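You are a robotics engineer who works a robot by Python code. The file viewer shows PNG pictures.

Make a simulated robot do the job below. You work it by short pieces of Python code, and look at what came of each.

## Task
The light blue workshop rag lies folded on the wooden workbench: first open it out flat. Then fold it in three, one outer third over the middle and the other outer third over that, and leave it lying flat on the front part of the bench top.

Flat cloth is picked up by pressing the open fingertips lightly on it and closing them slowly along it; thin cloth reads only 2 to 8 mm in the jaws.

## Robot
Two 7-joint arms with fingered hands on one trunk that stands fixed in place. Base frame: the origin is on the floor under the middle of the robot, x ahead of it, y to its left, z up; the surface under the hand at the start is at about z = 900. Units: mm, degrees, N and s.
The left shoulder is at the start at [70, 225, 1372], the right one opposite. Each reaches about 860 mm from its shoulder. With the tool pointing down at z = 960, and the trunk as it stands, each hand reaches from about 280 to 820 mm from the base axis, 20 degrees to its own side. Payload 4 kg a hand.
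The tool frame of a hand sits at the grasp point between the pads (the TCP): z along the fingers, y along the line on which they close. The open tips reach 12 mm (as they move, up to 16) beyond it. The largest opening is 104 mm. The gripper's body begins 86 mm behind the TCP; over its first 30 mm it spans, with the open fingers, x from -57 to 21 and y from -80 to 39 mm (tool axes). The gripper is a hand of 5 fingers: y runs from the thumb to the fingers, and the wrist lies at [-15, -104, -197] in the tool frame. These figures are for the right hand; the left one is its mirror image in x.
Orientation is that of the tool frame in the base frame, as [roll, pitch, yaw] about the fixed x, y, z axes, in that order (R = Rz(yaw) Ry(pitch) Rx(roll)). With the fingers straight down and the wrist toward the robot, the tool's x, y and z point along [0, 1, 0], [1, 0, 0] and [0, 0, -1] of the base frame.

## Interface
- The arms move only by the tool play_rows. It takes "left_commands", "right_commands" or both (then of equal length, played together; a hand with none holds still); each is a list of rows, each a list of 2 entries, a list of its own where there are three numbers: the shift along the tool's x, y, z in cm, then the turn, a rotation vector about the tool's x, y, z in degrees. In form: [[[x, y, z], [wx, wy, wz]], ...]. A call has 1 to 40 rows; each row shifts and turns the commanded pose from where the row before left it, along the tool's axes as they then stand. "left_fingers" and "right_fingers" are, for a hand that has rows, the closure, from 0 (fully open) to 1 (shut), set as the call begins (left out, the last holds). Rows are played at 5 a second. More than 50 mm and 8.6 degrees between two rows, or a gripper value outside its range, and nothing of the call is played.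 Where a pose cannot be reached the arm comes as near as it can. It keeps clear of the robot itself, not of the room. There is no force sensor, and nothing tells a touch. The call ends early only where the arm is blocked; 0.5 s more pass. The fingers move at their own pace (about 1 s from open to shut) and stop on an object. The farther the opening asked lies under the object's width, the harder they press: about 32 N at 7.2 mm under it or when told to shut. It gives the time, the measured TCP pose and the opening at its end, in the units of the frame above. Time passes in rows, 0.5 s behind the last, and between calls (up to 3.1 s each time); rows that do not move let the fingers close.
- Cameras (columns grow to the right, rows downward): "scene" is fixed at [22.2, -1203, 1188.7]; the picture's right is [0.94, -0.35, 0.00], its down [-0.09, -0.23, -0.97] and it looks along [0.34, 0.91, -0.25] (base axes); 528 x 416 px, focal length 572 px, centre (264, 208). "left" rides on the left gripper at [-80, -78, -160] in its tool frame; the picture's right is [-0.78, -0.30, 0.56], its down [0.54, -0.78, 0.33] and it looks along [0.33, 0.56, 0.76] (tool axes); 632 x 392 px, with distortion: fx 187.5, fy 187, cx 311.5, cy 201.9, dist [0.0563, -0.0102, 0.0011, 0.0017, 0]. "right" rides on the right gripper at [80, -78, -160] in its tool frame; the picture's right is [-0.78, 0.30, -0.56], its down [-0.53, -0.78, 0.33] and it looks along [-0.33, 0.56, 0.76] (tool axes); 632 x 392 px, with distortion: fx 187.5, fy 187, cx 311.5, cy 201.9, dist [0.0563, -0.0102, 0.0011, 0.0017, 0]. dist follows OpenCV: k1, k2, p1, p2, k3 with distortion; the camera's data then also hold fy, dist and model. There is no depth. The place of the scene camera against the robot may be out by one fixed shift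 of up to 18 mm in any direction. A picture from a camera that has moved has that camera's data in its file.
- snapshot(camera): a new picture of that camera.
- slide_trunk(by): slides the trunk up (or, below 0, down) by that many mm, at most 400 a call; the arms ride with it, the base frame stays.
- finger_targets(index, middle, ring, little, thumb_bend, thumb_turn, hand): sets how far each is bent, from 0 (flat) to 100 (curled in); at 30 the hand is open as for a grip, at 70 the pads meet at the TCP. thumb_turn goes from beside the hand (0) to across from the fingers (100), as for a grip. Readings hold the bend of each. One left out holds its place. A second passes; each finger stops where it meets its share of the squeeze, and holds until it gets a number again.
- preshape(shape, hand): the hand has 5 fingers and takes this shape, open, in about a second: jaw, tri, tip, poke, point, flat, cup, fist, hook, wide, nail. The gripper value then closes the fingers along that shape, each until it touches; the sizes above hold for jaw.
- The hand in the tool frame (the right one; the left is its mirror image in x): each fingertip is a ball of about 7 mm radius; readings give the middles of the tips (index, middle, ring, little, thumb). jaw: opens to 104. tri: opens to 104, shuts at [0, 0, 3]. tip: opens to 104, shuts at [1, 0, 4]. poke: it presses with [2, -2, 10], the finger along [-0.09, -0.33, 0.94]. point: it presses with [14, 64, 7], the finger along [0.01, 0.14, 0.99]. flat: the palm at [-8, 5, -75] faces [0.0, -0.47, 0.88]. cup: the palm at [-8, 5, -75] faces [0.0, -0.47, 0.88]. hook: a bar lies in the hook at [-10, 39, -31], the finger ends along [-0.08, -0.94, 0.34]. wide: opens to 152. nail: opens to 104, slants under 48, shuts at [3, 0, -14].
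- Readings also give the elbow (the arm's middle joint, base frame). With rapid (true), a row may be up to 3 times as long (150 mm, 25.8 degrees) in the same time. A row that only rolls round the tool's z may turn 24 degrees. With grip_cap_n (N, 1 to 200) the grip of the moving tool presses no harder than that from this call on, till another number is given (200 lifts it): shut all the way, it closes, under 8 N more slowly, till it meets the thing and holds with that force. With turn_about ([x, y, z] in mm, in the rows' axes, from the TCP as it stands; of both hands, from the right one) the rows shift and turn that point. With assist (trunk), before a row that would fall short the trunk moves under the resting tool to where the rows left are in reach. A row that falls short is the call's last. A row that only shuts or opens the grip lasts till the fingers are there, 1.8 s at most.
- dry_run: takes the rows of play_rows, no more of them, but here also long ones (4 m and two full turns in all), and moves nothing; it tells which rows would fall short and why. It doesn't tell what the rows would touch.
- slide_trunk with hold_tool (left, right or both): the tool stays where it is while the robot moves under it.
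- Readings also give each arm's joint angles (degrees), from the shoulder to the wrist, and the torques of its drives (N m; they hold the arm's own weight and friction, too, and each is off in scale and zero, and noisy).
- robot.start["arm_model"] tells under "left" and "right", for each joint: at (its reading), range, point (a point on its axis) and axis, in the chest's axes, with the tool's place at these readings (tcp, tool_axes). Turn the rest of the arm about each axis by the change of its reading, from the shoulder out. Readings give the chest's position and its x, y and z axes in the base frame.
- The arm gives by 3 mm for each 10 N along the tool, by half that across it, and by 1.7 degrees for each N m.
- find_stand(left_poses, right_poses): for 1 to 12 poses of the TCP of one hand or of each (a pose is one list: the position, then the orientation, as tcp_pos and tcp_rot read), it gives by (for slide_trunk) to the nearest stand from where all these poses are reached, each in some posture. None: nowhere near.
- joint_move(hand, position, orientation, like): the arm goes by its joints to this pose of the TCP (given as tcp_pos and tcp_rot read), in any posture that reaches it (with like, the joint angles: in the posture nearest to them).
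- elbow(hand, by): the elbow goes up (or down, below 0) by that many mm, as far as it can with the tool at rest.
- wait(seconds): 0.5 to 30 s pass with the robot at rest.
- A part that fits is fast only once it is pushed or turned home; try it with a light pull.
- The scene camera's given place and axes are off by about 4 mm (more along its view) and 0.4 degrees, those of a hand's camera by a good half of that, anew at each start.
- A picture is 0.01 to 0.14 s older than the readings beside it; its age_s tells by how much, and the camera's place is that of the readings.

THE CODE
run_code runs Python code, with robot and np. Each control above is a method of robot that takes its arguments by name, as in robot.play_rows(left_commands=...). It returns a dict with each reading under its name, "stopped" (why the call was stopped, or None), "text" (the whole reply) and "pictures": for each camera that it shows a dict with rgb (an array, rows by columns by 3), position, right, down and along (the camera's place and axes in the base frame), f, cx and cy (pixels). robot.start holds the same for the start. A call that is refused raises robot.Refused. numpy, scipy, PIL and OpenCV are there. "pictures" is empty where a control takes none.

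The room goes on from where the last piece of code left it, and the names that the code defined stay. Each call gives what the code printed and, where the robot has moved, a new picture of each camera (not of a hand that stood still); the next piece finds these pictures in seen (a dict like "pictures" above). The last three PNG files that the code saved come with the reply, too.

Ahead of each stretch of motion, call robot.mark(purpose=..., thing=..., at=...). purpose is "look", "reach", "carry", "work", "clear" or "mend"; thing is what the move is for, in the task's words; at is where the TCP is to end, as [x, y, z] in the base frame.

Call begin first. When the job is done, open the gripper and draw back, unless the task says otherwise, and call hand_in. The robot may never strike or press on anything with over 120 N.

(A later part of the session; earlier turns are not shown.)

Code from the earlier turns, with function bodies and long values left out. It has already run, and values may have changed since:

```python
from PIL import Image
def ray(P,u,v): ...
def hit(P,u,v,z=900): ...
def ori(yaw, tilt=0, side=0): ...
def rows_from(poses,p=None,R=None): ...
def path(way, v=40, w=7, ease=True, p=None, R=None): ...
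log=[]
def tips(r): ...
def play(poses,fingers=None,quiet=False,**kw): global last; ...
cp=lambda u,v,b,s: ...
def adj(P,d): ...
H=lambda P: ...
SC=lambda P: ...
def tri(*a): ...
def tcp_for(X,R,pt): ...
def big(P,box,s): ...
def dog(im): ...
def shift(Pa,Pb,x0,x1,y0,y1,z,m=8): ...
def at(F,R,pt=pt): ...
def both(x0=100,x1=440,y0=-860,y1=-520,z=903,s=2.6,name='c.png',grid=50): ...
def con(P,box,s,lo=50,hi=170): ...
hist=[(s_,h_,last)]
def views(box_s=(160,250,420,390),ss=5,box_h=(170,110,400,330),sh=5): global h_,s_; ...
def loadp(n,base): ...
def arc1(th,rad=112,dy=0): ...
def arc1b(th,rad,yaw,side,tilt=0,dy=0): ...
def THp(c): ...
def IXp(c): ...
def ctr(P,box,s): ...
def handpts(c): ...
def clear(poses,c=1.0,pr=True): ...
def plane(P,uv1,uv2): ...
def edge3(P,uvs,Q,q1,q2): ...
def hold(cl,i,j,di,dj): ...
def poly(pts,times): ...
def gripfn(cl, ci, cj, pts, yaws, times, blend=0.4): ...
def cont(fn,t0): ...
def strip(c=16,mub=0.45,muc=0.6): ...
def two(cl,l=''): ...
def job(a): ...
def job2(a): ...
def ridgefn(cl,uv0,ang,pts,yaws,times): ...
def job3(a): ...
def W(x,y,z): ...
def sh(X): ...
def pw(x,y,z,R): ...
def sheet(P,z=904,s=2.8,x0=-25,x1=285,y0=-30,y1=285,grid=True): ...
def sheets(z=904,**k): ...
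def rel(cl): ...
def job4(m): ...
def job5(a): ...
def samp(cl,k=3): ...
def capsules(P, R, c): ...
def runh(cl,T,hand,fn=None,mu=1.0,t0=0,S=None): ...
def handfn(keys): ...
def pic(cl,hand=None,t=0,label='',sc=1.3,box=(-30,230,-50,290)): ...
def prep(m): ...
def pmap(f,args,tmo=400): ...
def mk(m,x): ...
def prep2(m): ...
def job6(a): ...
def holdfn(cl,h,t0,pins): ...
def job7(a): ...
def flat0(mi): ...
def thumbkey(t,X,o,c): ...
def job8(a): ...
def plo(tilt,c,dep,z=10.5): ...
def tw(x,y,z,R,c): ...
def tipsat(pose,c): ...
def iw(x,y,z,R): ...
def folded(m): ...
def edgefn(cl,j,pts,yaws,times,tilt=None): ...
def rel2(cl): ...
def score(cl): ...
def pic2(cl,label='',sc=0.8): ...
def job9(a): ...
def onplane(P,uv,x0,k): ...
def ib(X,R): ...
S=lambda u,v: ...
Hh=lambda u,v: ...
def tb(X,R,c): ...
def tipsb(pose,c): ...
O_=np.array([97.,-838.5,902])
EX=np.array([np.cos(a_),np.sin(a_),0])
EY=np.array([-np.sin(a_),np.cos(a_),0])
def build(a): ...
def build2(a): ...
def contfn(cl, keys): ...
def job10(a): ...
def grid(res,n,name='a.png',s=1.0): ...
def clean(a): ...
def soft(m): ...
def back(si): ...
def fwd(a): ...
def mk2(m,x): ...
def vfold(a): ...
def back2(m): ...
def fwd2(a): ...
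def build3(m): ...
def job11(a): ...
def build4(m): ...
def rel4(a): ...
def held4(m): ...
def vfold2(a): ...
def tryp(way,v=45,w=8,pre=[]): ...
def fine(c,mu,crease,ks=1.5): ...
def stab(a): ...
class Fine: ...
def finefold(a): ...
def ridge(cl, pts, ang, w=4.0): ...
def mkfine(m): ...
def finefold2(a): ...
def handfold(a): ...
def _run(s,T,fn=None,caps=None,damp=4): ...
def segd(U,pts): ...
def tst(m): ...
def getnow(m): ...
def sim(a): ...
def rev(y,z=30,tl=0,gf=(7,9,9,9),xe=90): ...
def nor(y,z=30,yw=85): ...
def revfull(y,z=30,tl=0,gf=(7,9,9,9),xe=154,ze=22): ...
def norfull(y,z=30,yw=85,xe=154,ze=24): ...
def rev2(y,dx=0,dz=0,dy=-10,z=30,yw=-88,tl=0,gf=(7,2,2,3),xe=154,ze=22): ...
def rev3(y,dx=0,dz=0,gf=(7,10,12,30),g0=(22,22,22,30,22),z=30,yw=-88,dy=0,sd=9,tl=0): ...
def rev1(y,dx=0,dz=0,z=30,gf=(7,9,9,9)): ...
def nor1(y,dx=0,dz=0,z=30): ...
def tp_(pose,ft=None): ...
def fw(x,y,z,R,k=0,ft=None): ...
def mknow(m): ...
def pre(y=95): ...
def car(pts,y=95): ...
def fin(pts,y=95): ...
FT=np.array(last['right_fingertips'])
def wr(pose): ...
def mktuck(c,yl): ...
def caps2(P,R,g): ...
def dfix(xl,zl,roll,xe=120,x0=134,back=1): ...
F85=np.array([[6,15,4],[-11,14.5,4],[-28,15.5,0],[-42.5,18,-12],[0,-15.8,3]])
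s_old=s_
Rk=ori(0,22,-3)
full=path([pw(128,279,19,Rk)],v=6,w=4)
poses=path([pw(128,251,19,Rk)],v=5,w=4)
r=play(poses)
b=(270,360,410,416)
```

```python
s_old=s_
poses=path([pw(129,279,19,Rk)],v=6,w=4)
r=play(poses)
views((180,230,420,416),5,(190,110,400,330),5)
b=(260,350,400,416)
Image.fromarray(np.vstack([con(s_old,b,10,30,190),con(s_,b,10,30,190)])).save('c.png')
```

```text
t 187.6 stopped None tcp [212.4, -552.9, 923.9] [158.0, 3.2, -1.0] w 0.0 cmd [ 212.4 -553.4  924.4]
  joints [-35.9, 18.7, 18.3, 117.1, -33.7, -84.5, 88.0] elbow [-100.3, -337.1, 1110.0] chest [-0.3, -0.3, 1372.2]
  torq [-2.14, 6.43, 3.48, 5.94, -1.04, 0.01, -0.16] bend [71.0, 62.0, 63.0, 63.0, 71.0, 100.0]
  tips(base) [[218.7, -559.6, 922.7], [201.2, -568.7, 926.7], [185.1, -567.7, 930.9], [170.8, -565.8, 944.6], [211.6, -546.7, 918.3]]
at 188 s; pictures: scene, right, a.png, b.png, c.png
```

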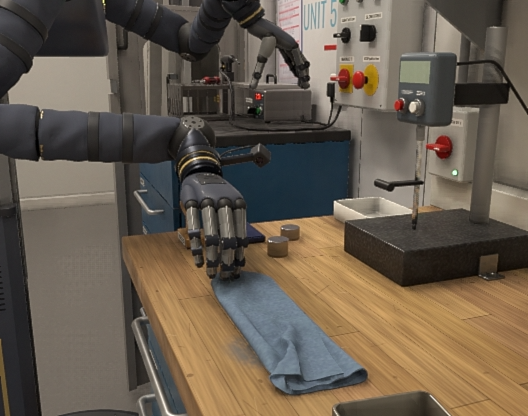

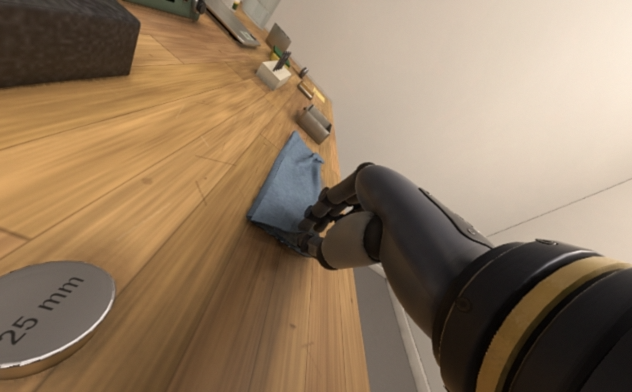

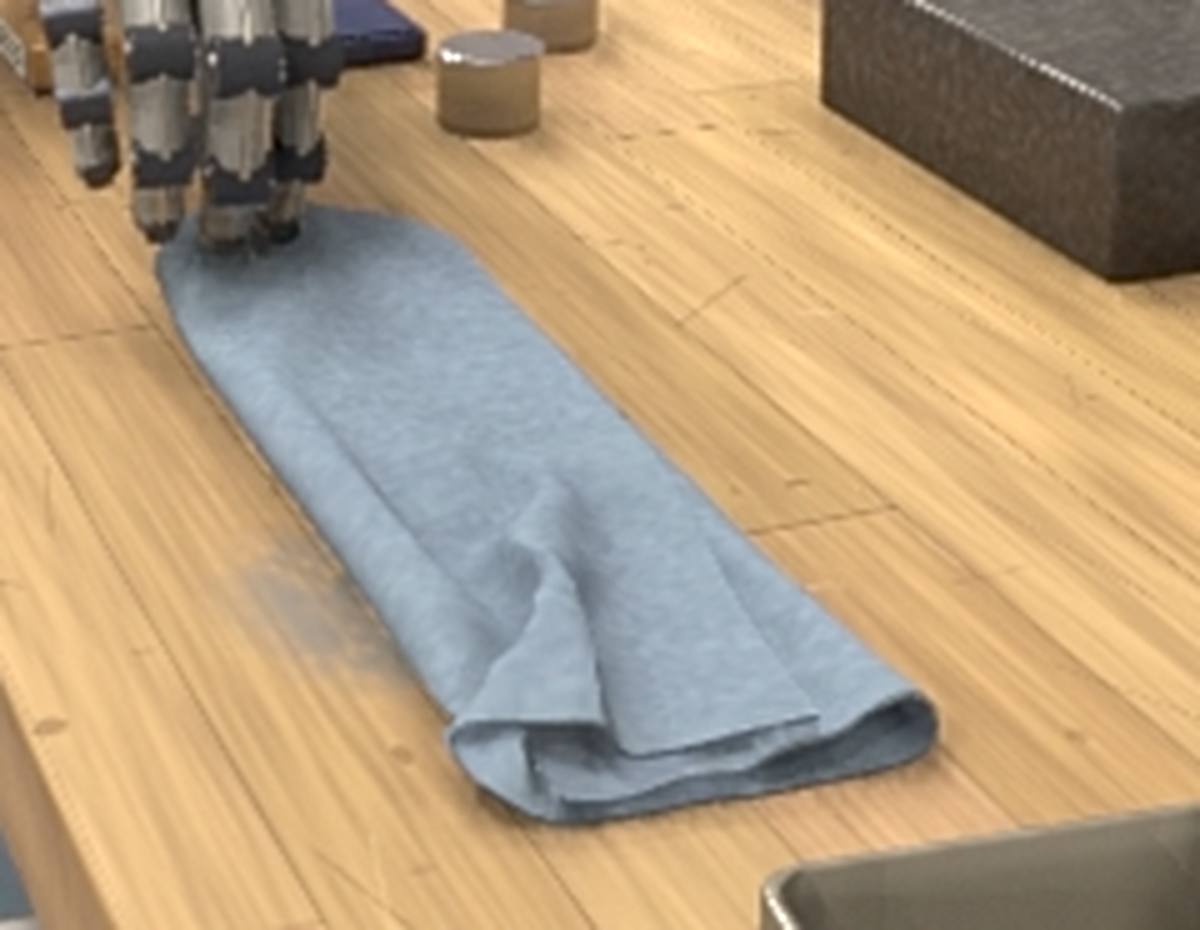

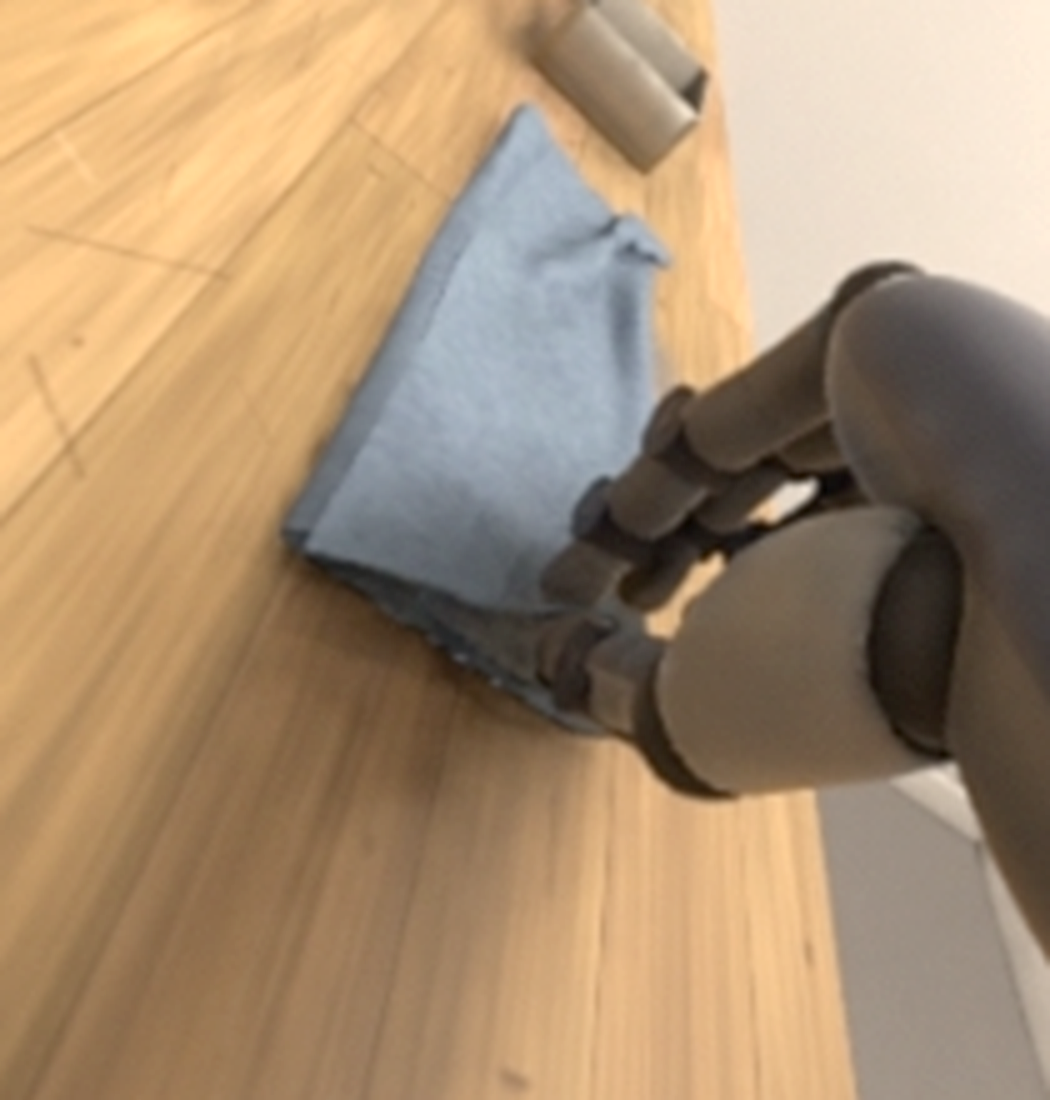

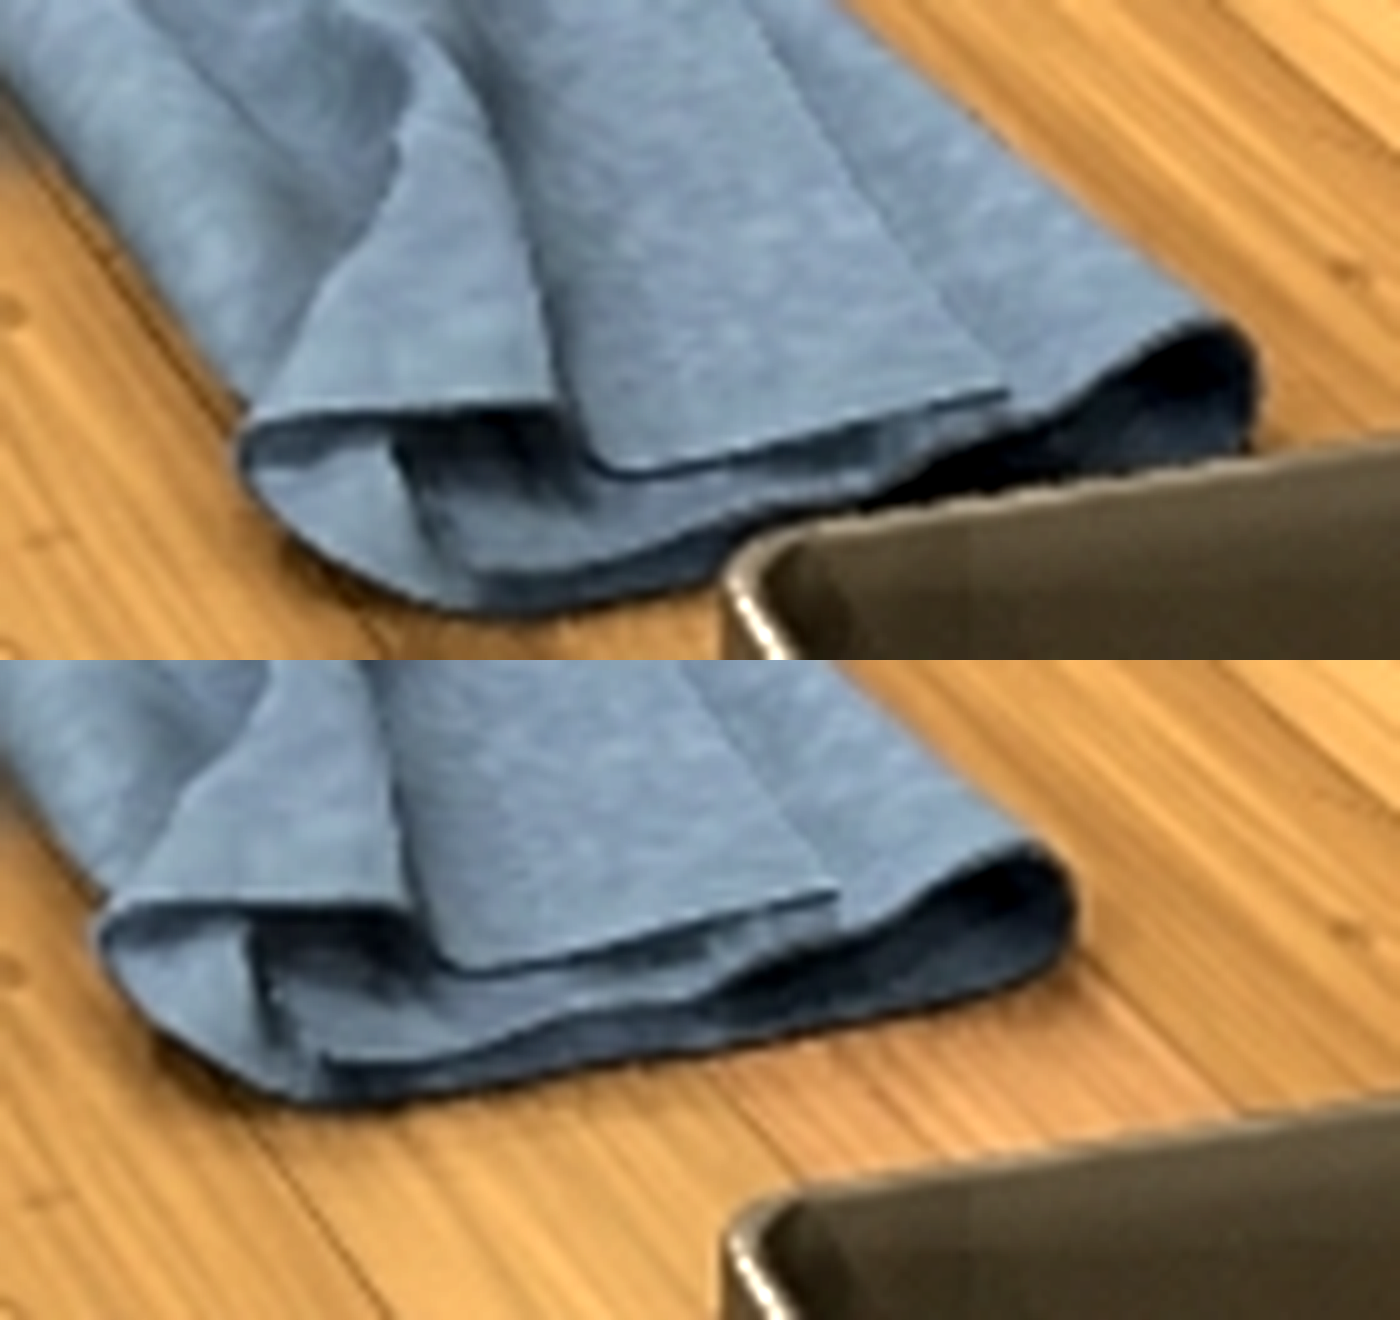

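```python
def px(u,v): return (260+u/10-0.5,350+(v-660)/10-0.5)
pts={'base l':(320,1105),'base m':(700,1045),'base r':(960,995)}
B_=[]
for k,(u,v) in pts.items():
    X=sh(hit(s_,*px(u,v),902.5)); B_.append(X); print(k,X)
def on_y(P,uv,y):
    o,d=ray(P,*uv); so=np.array([(o-O_)@EX,(o-O_)@EY,o[2]-O_[2]]); sd=np.array([d@EX,d@EY,d[2]]); return (so+sd*(y-so[1])/sd[1]).round(1)
y0=np.mean([b[1] for b in B_])
for k,(u,v) in {'loop apex':(98,935),'top l':(150,905),'top m':(280,903),'top r':(408,905),'wall bot':(455,968),'C':(835,890),'f1 top':(1020,843),'f1 apex':(1078,915),'A':(322,1055),'f1 mid':(600,1010)}.items():
    print(k,on_y(s_,px(u,v),y0),on_y(s_,px(u,v),y0+6),on_y(s_,px(u,v),y0+12))
sheets(908)
```

```text
base l [95.6 33.   0.5]
base m [130.7  28.5   0.5]
base r [156.2  26.6   0.5]
loop apex [72.9 29.4 24.2] [75.6 35.4 20.3] [78.2 41.4 16.4]
top l [77.7 29.4 25.9] [80.4 35.4 22. ] [83.1 41.4 18.2]
top m [89.8 29.4 23.3] [92.7 35.4 19.4] [95.5 41.4 15.5]
top r [101.9  29.4  20.4] [105.   35.4  16.4] [108.1  41.4  12.5]
wall bot [106.6  29.4  13.2] [109.7  35.4   9.2] [112.9  41.4   5.1]
C [144.4  29.4  12.2] [148.1  35.4   8.1] [151.8  41.4   4. ]
f1 top [163.6  29.4  12.5] [167.6  35.4   8.5] [171.6  41.4   4.4]
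f1 apex [170.2  29.4   3.8] [174.3  35.4  -0.4] [178.4  41.4  -4.6]
A [93.9 29.4  7.9] [96.9 35.4  3.7] [99.8 41.4 -0.4]
f1 mid [121.   29.4   5.8] [124.3  35.4   1.6] [127.7  41.4  -2.6]
at 188 s; pictures: c.png
```

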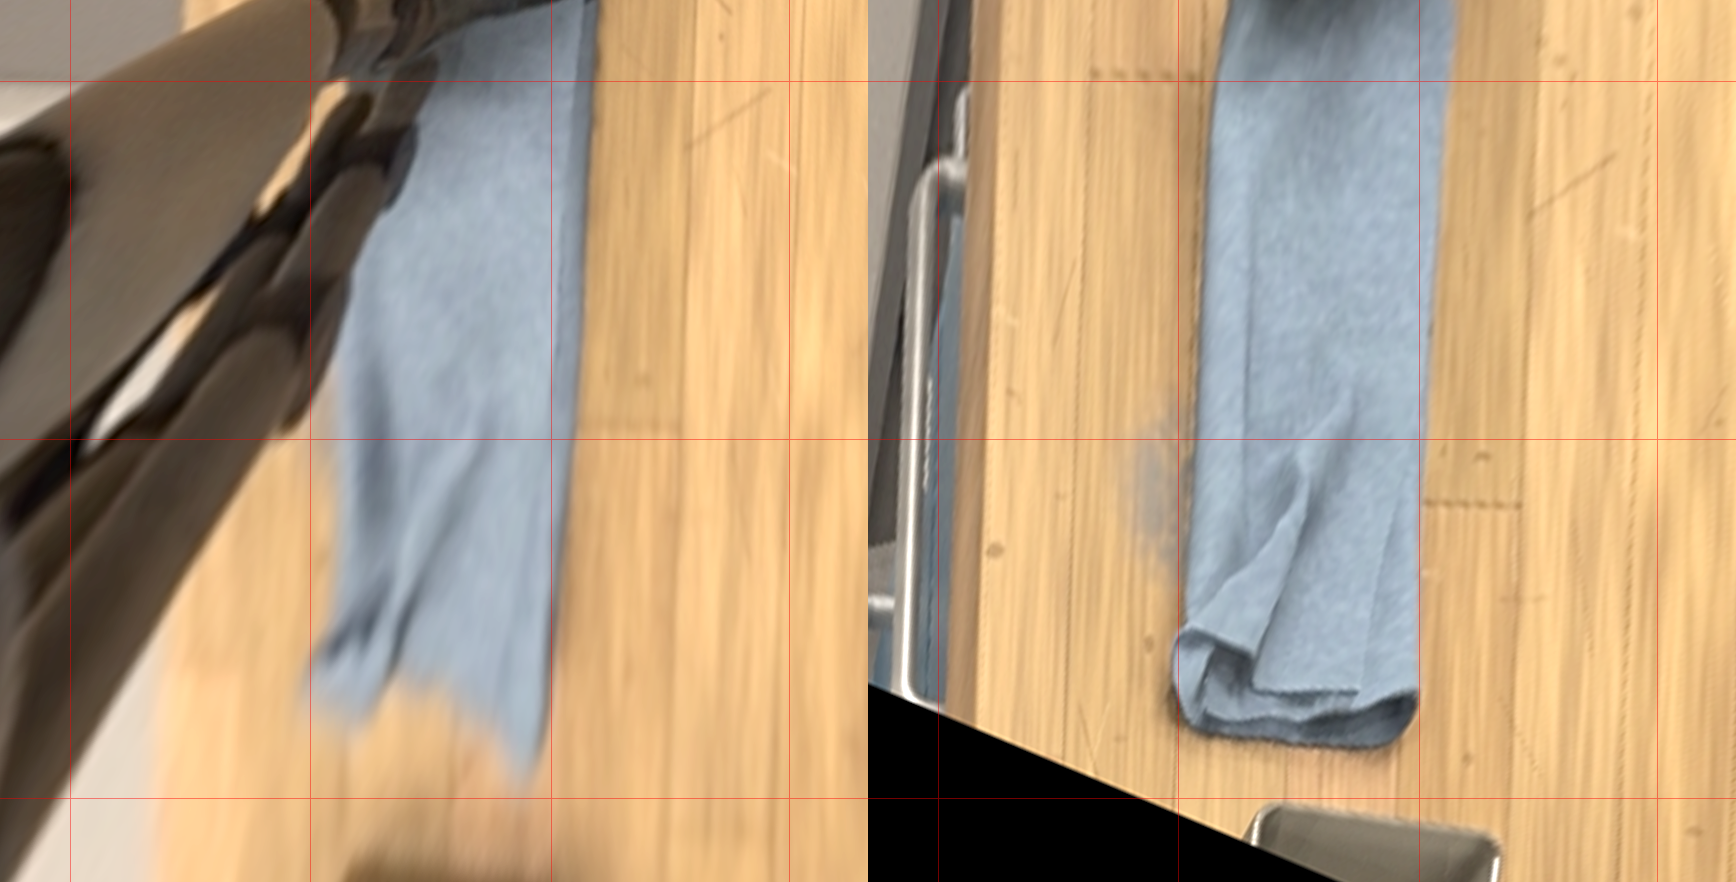

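```python
poses=path([pw(135,276,17.5,Rk)],v=4,w=4)
robot.mark(purpose='mend',thing='light blue workshop rag, far corner laid down',at=poses[-1][0].round().tolist())
r=play(poses,quiet=True)
poses=[pw(135,276,18.5,Rk),pw(135,277,20,Rk),pw(135,279,21,Rk),pw(135,283,23,Rk),pw(135,288,28,Rk),pw(134,290,38,ori(0,20,-3)),pw(132,286,52,ori(0,17,-3))]
clear(poses,0.7)
robot.mark(purpose='clear',thing='light blue workshop rag',at=poses[-1][0].round().tolist())
r=play(poses,fingers=0.72)
views((180,230,420,416),5,(170,110,400,330),5)
sheets(908)
```

```text
{'stamp': (38, (-15, -104, -197))}
t 190.9 stopped None tcp [216.3, -546.0, 958.1] [163.1, 3.1, -0.8] w 31.1 cmd [ 215.1 -546.6  957.5]
  joints [-36.1, 20.0, 22.9, 124.3, -24.7, -89.7, 81.1] elbow [-94.0, -344.7, 1113.3] chest [0.9, -1.1, 1372.5]
  torq [-2.11, 7.17, 4.01, 5.95, -0.85, -0.04, -0.22] bend [59.0, 59.0, 59.0, 59.0, 58.0, 100.0]
  tips(base) [[222.1, -568.5, 960.4], [205.3, -567.4, 960.6], [188.4, -566.8, 965.1], [173.6, -564.7, 978.5], [216.1, -526.3, 948.3]]
at 191 s; pictures: scene, right, a.png, b.png, c.png
```

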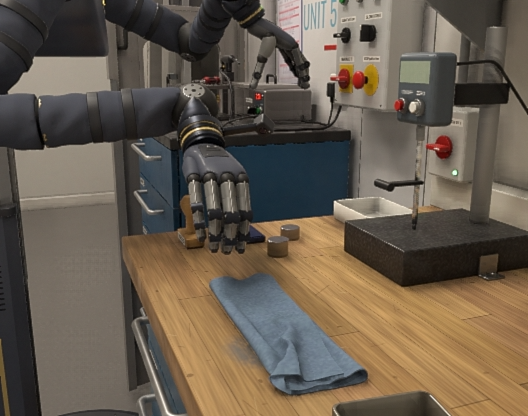

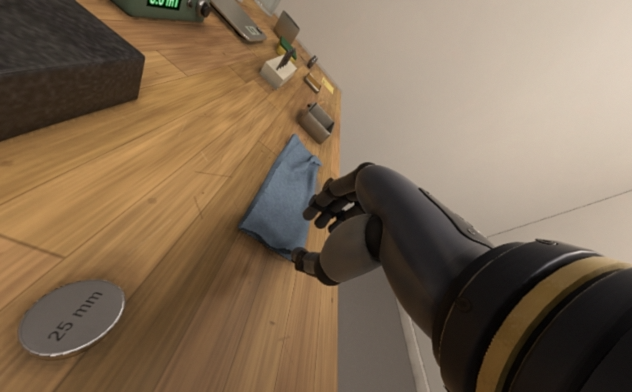

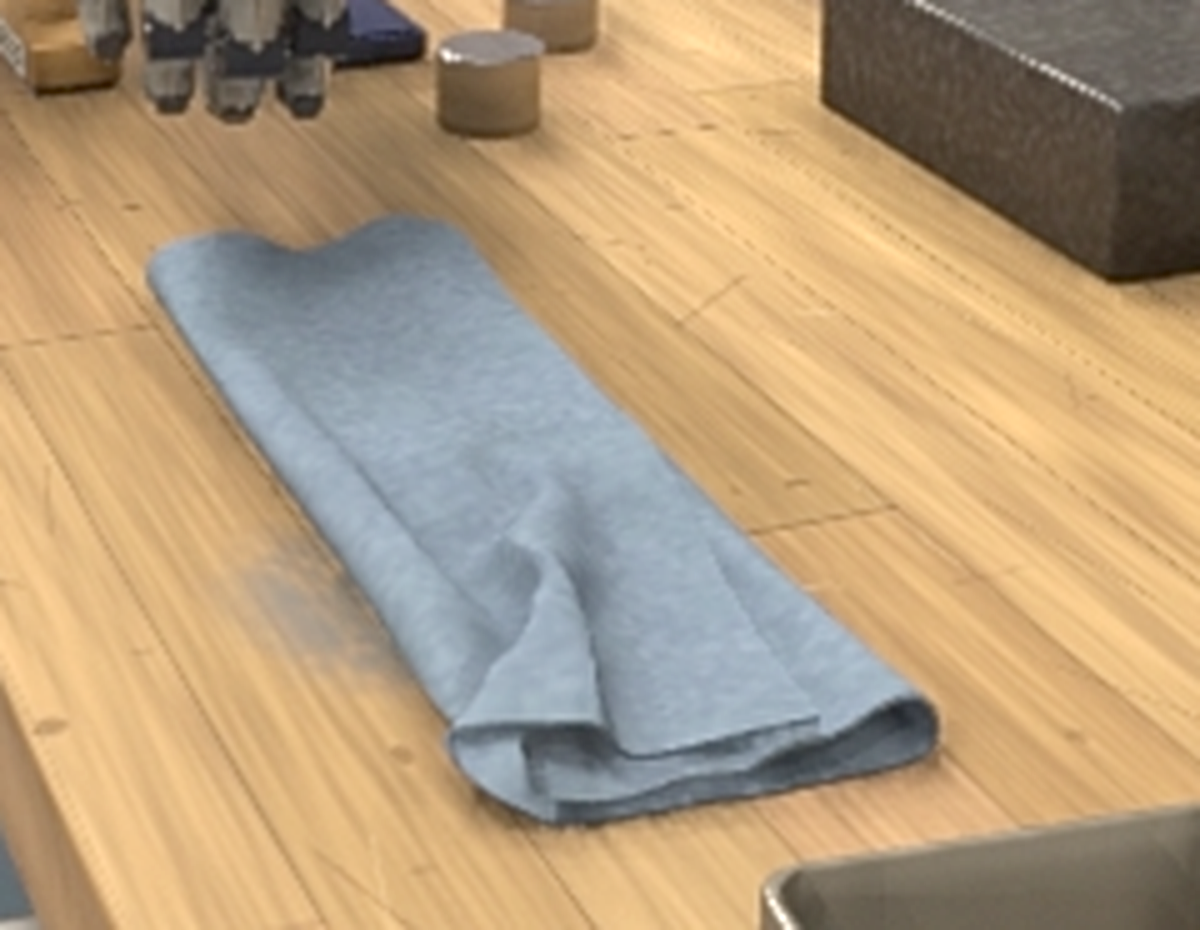

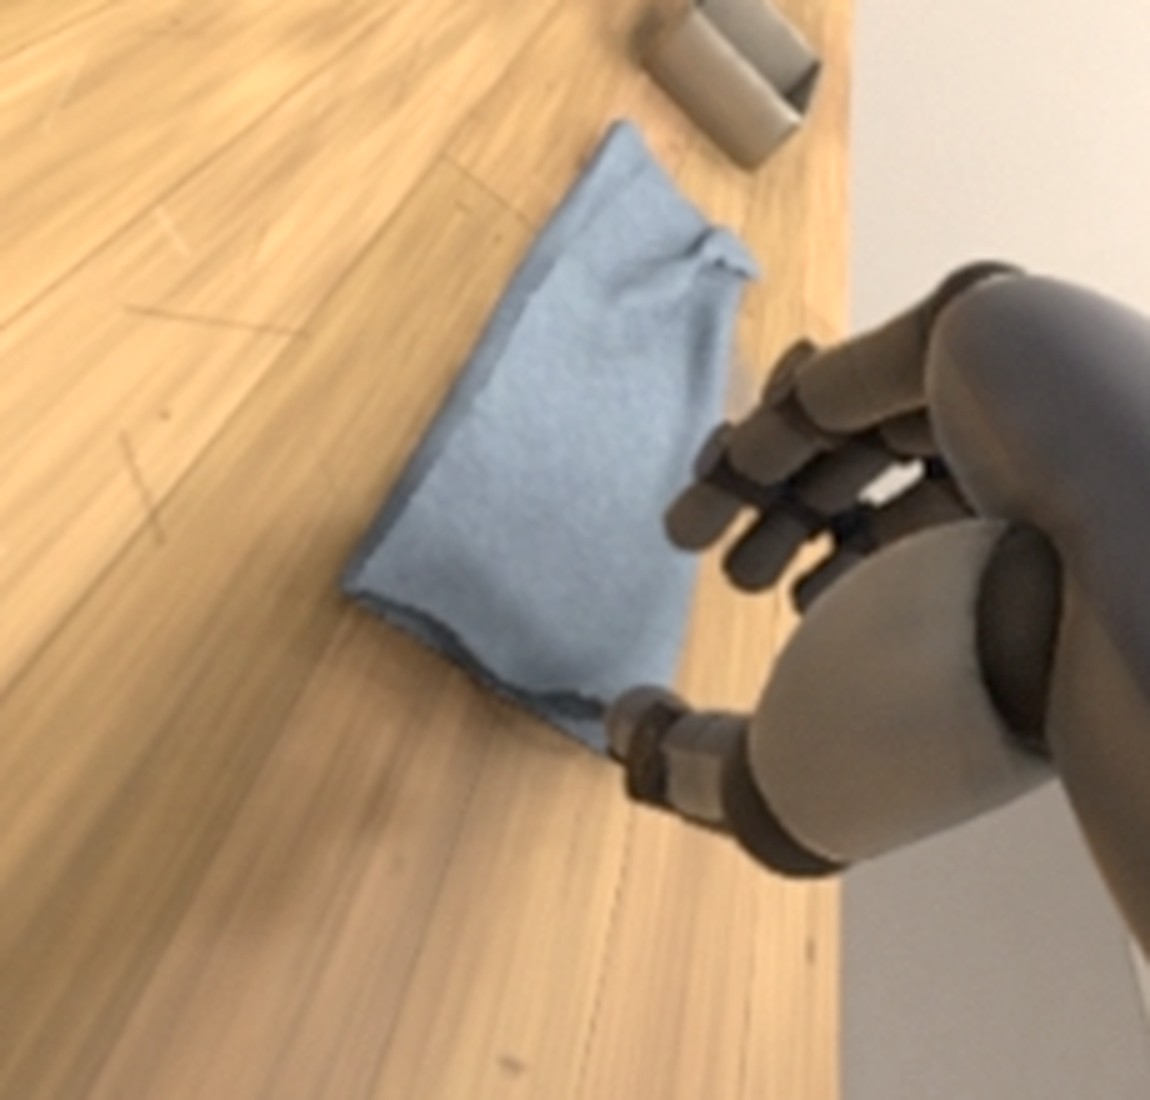

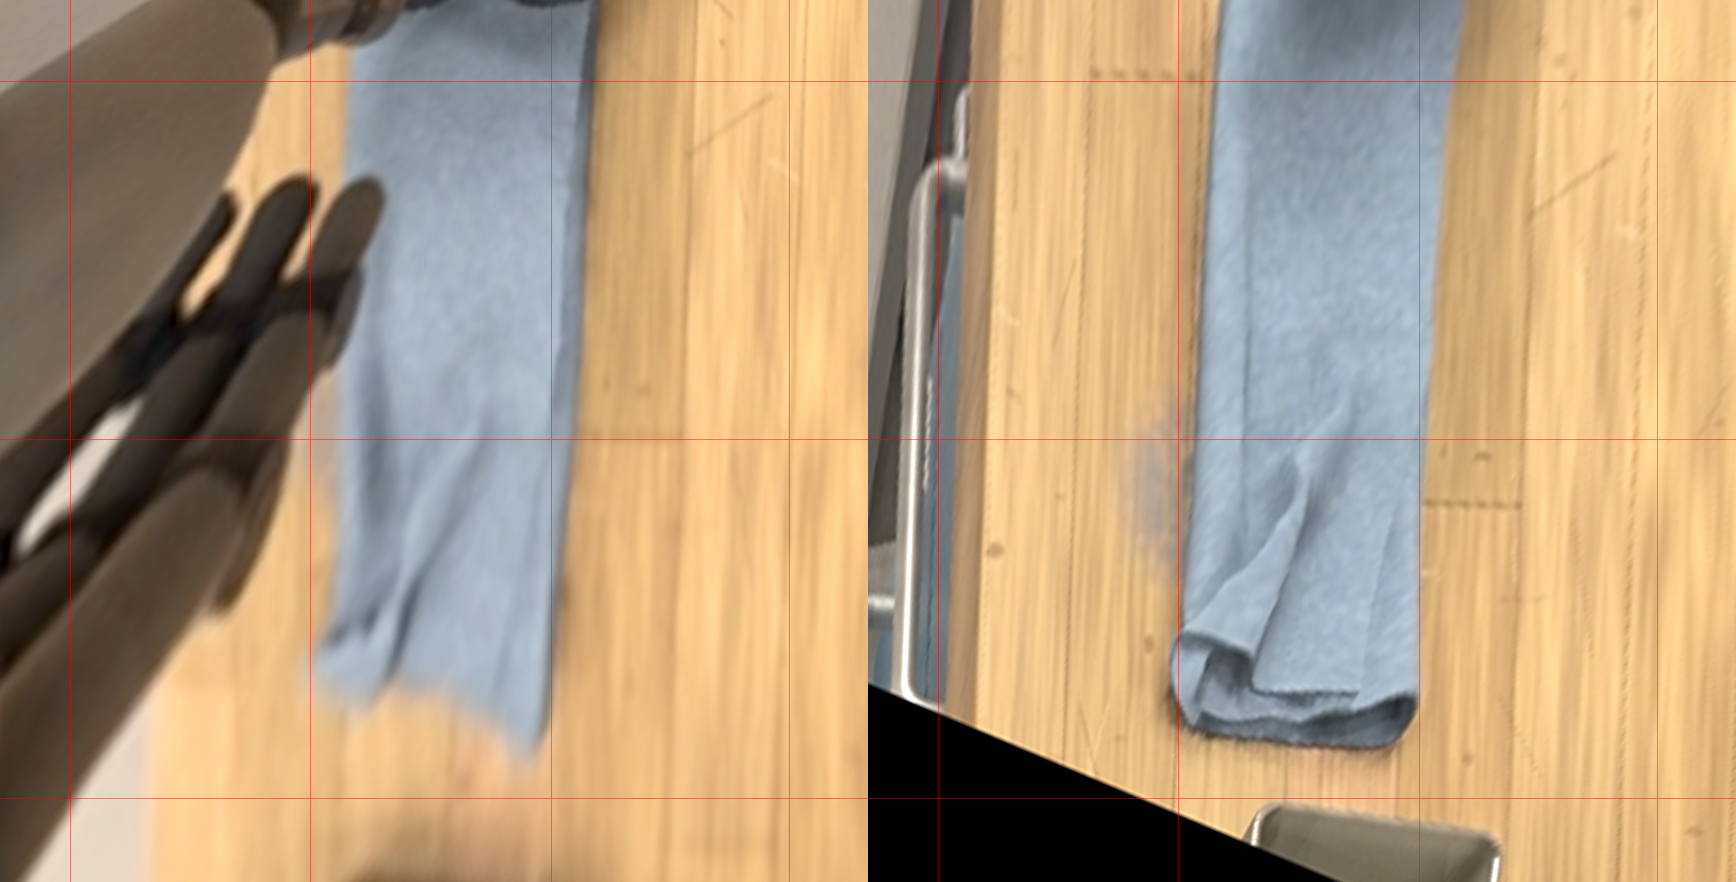

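```python
tab={}
for r_ in log:
    if r_.get('right_shape') in ('jaw','fingers'):
        for k in (0,1,2,4):
            b=r_['right_bend'][k]; tab.setdefault(k,{}).setdefault(b,r_['right_fingertips'][k])
for k in tab: print(k,[(b,tab[k][b]) for b in sorted(tab[k])])
print(F85,FT)
for yaw in (0,10,20,30):
    for tilt in (-15,-20,-25):
        R=ori(yaw,tilt,-8); P=fw(96,32,12.5,R,0,F85)
        print(yaw,tilt,wr(P).round(),tp_(P,F85).tolist(),clear([P],0.83,False))
```

```text
0 [(42.0, [5.3, 43.8, 4.0]), (52.0, [6.0, 31.0, 4.3]), (55.0, [5.2, 26.0, 3.5]), (57.0, [6.4, 23.3, 3.4]), (58.0, [5.8, 23.2, 3.8]), (59.0, [6.4, 21.4, 4.2]), (61.0, [6.2, 19.2, 4.1]), (62.0, [6.3, 17.9, 3.3]), (63.0, [5.9, 17.3, 2.3]), (64.0, [6.4, 15.8, 3.5]), (65.0, [5.7, 14.9, 3.3]), (66.0, [5.7, 9.0, 4.5]), (67.0, [6.4, 9.9, 3.8]), (68.0, [6.4, 10.7, 4.0]), (69.0, [5.5, 10.4, 3.0]), (70.0, [5.9, 7.7, 2.8]), (71.0, [6.5, 5.8, 3.2])]
1 [(42.0, [-10.7, 44.2, 3.9]), (52.0, [-10.8, 31.0, 3.5]), (54.0, [-10.3, 27.0, 3.9]), (56.0, [-10.7, 25.7, 4.5]), (57.0, [-11.3, 24.0, 4.0]), (58.0, [-10.4, 22.4, 4.3]), (59.0, [-11.5, 21.0, 4.2]), (60.0, [-10.5, 19.7, 3.7]), (61.0, [-10.0, 19.3, 4.9]), (62.0, [-11.1, 17.5, 4.0]), (63.0, [-10.7, 17.4, 2.9]), (64.0, [-11.0, 16.6, 3.2]), (65.0, [-12.5, 14.0, 4.4]), (66.0, [-11.4, 13.1, 2.9]), (67.0, [-11.5, 11.7, 2.9]), (68.0, [-11.7, 11.1, 3.7]), (69.0, [-11.5, 9.9, 3.6]), (70.0, [-11.1, 7.5, 2.8]), (71.0, [-12.1, 1.3, 5.3])]
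2 [(42.0, [-26.6, 43.8, 0.2]), (52.0, [-27.1, 31.0, -0.5]), (55.0, [-27.9, 27.5, 0.1]), (56.0, [-27.5, 26.3, -0.1]), (57.0, [-26.8, 23.8, 0.3]), (58.0, [-26.7, 23.3, 0.3]), (59.0, [-27.8, 21.9, -0.7]), (61.0, [-27.3, 18.3, 0.1]), (63.0, [-26.9, 16.6, 0.1]), (64.0, [-28.4, 15.1, 0.4]), (65.0, [-27.0, 13.9, 0.3]), (66.0, [-28.1, 13.2, 0.3]), (67.0, [-28.0, 11.4, -0.3]), (68.0, [-28.0, 9.6, -0.5]), (69.0, [-27.3, 9.0, -0.7]), (70.0, [-27.1, 7.3, 0.2]), (71.0, [-26.5, 5.0, 0.1])]
4 [(43.0, [0.3, -44.3, 3.1]), (48.0, [0.3, -40.9, 2.6]), (50.0, [-3.3, -38.0, 2.7]), (52.0, [-0.3, -32.1, 3.1]), (54.0, [-0.9, -28.1, 2.8]), (55.0, [-2.2, -29.8, 3.0]), (56.0, [-0.7, -27.0, 2.9]), (57.0, [-0.6, -24.6, 3.2]), (58.0, [-0.1, -23.4, 3.0]), (59.0, [0.6, -22.9, 3.5]), (61.0, [0.6, -15.2, 1.1]), (62.0, [-0.5, -16.3, 2.4]), (63.0, [0.3, -15.6, 2.9]), (64.0, [1.2, -11.3, 1.5]), (65.0, [1.3, -8.3, 1.0]), (66.0, [1.2, -7.1, -0.3]), (67.0, [0.9, -6.6, 0.4]), (68.0, [0.3, -6.1, 2.6]), (70.0, [0.0, -5.8, 3.8]), (71.0, [0.7, -5.6, 1.6]), (72.0, [1.0, -5.1, 2.4]), (73.0, [0.4, -4.1, 0.7]), (74.0, [1.2, -4.5, 2.3])]
[[  6.   15.    4. ]
 [-11.   14.5   4. ]
 [-28.   15.5   0. ]
 [-42.5  18.  -12. ]
 [  0.  -15.8   3. ]] [[  5.8  21.3   4.2]
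 [-10.5  21.9   4.4]
 [-27.7  22.6   0.2]
 [-42.8  23.4 -12.1]
 [  0.3 -22.8   3.8]]
0 -15 580.0 [[96.0, 32.0, 12.5], [79.2, 32.5, 14.9], [62.8, 30.5, 20.8], [49.9, 25.0, 33.5], [91.3, 61.5, 22.2]] 32
0 -20 596.0 [[96.0, 32.0, 12.5], [79.2, 32.3, 14.9], [62.8, 29.8, 20.5], [49.8, 23.2, 32.7], [91.3, 60.5, 24.7]] 29
0 -25 613.0 [[96.0, 32.0, 12.5], [79.2, 32.1, 14.9], [62.8, 29.1, 20.2], [49.8, 21.5, 31.7], [91.2, 59.3, 27.2]] 26
10 -15 577.0 [[96.0, 32.0, 12.5], [79.3, 29.6, 14.9], [63.6, 24.8, 20.8], [51.8, 17.1, 33.5], [86.3, 60.2, 22.2]] 27
10 -20 593.0 [[96.0, 32.0, 12.5], [79.4, 29.4, 14.9], [63.7, 24.1, 20.5], [52.1, 15.3, 32.7], [86.4, 59.3, 24.7]] 24
10 -25 611.0 [[96.0, 32.0, 12.5], [79.4, 29.2, 14.9], [63.8, 23.4, 20.2], [52.3, 13.6, 31.7], [86.6, 58.1, 27.2]] 22
20 -15 576.0 [[96.0, 32.0, 12.5], [80.0, 26.7, 14.9], [65.3, 19.3, 20.8], [55.1, 9.7, 33.5], [81.5, 58.1, 22.2]] 23
20 -20 593.0 [[96.0, 32.0, 12.5], [80.1, 26.5, 14.9], [65.5, 18.6, 20.5], [55.6, 8.0, 32.7], [81.8, 57.2, 24.7]] 18
20 -25 610.0 [[96.0, 32.0, 12.5], [80.1, 26.3, 14.9], [65.7, 17.9, 20.2], [56.1, 6.3, 31.7], [82.2, 56.1, 27.2]] 13
30 -15 578.0 [[96.0, 32.0, 12.5], [81.2, 24.0, 14.9], [68.0, 14.1, 20.8], [59.6, 2.9, 33.5], [77.2, 55.2, 22.2]] 18
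30 -20 593.0 [[96.0, 32.0, 12.5], [81.3, 23.8, 14.9], [68.3, 13.5, 20.5], [60.4, 1.3, 32.7], [77.7, 54.3, 24.7]] 13
30 -25 610.0 [[96.0, 32.0, 12.5], [81.4, 23.7, 14.9], [68.6, 12.9, 20.2], [61.2, -0.2, 31.7], [78.2, 53.3, 27.2]] 8
at 191 s; pictures: none, as the robot has not moved
```

```python
RN=ori(12,-20,-8)
pre=fw(96,20,40,RN,0,F85)
mid=fw(115,140,62,ori(6,-2,-5),0,F85)
poses=path([mid,pre],v=38,w=7)
print(len(poses),max(wr(p) for p in poses)); clear(poses,0.75)
print(min(tp_(p)[:,2].min() for p in poses))
print('every row is in reach' in robot.dry_run(right_commands=rows_from(poses))['text'])
robot.mark(purpose='mend',thing='light blue workshop rag, ridge at the near end',at=fw(96,33,12.5,RN,0,F85)[0].round().tolist())
r=play(poses,fingers=0.78)
views((230,280,410,416),7,(190,130,370,320),6)
sheets(912)
```

```text
9 594.2769792957788
{'tray': (20, (-11, 46.5, -29))}
37.7
True
t 193.2 stopped None tcp [183.8, -804.2, 951.6] [-159.5, 7.8, 15.1] w 24.0 cmd [ 184.3 -803.8  951.6]
  joints [-22.5, 59.3, 40.7, 51.2, 45.3, -70.7, 23.4] elbow [24.4, -515.2, 1218.3] chest [0.9, -0.9, 1372.4]
  torq [0.96, 18.19, 4.53, 3.27, -0.21, 0.15, -0.17] bend [61.0, 62.0, 61.0, 61.0, 61.0, 100.0]
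  tips(base) [[192.3, -818.5, 940.3], [176.3, -822.8, 943.9], [160.6, -828.4, 947.3], [149.6, -838.6, 961.8], [179.7, -785.9, 954.3]]
at 193 s; pictures: scene, right, a.png, b.png, c.png
```

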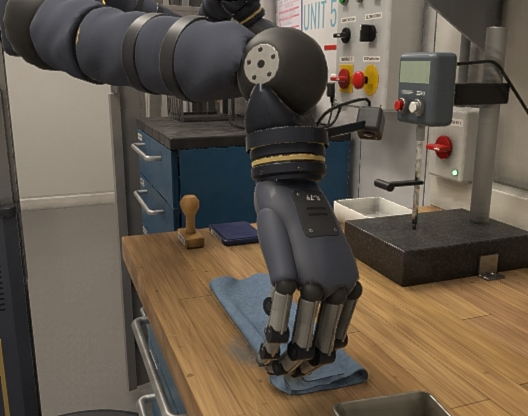

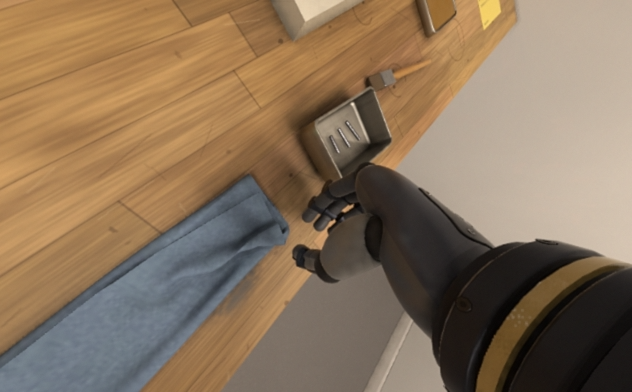

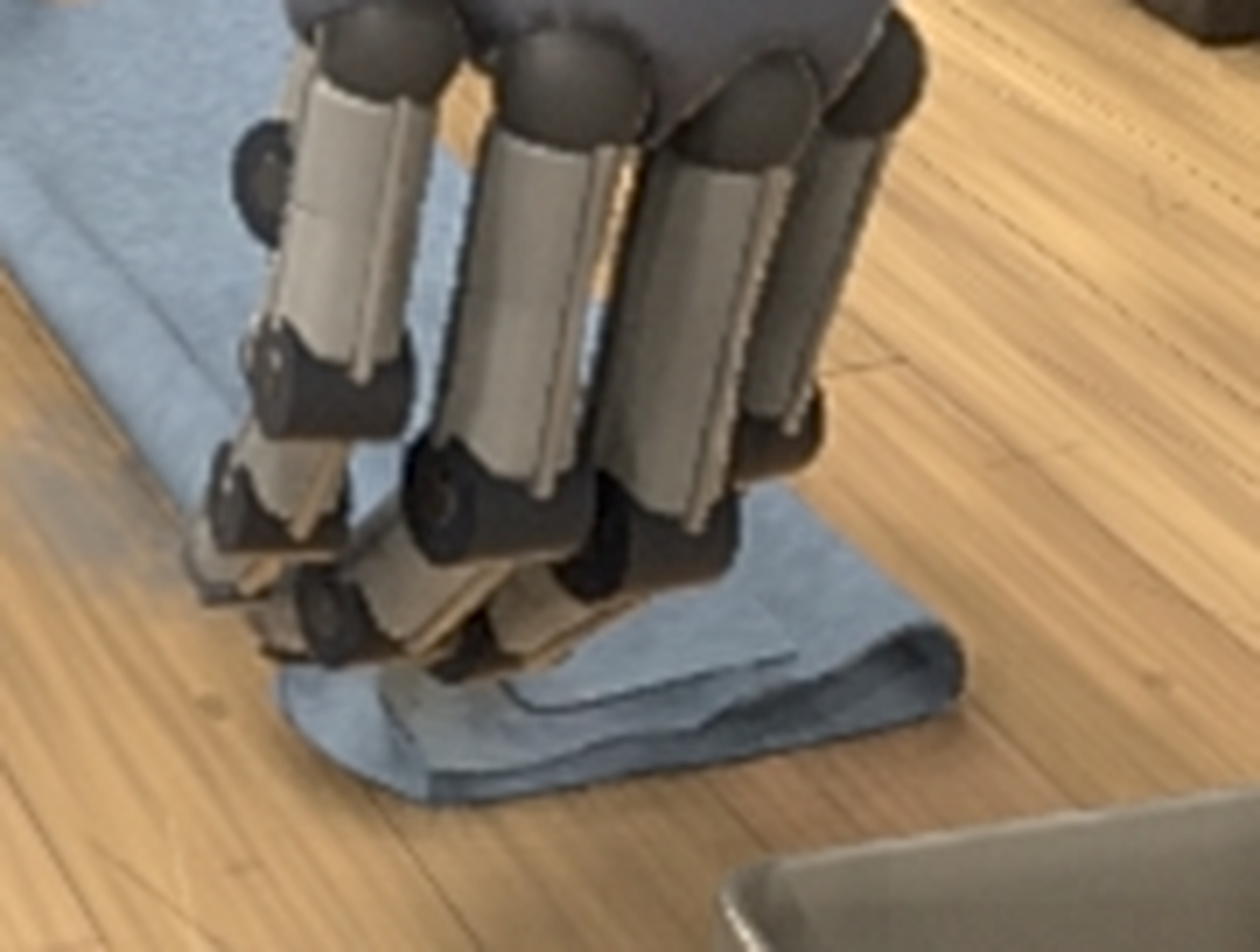

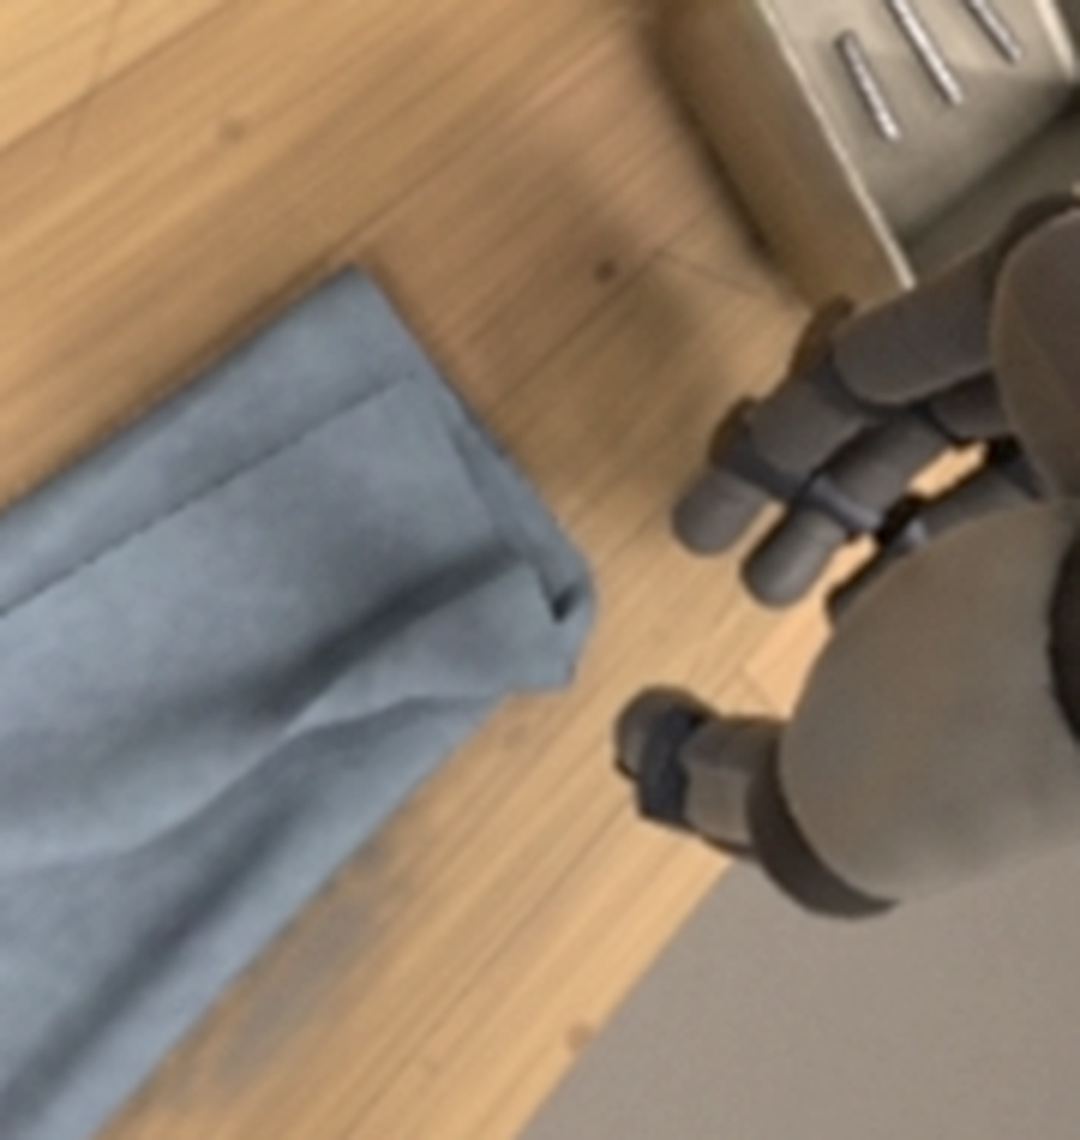

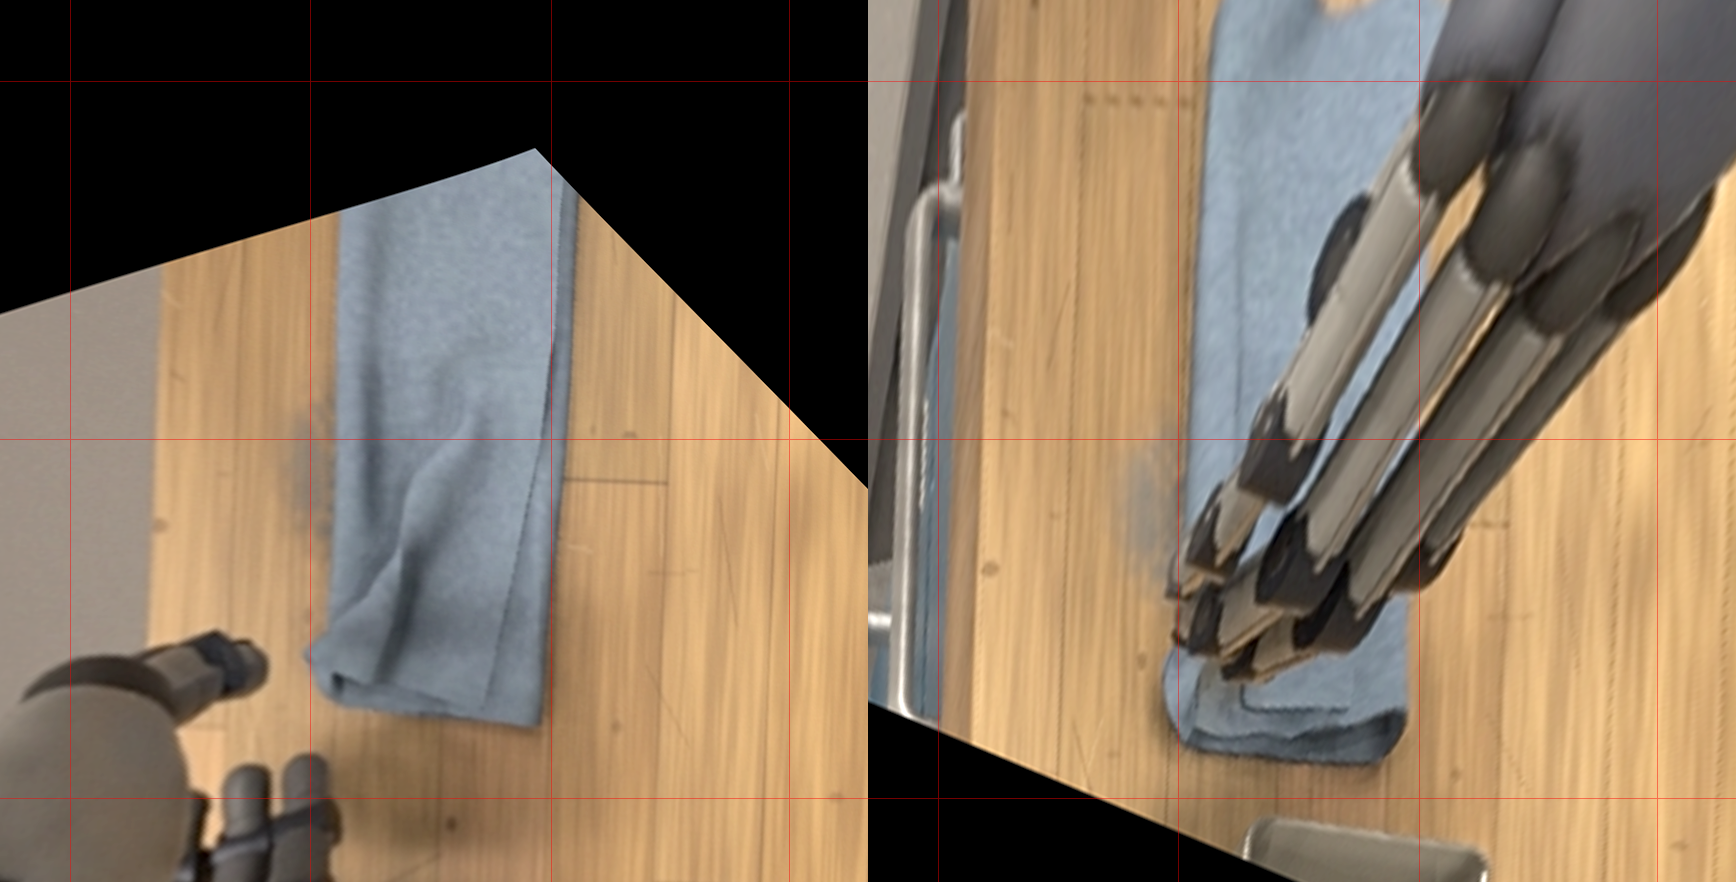

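```python
s_prev=hist[-2][0]
bh=(235,165,305,255); bs=(255,345,385,405)
Image.fromarray(con(h_,bh,12,50,170)).save('a.png')
Image.fromarray(con(s_prev,bs,10,30,190)).save('b.png')
print(sh(h_['position']))
```

```text
[183.5  73.2 210.8]
at 193 s; pictures: a.png, b.png
```

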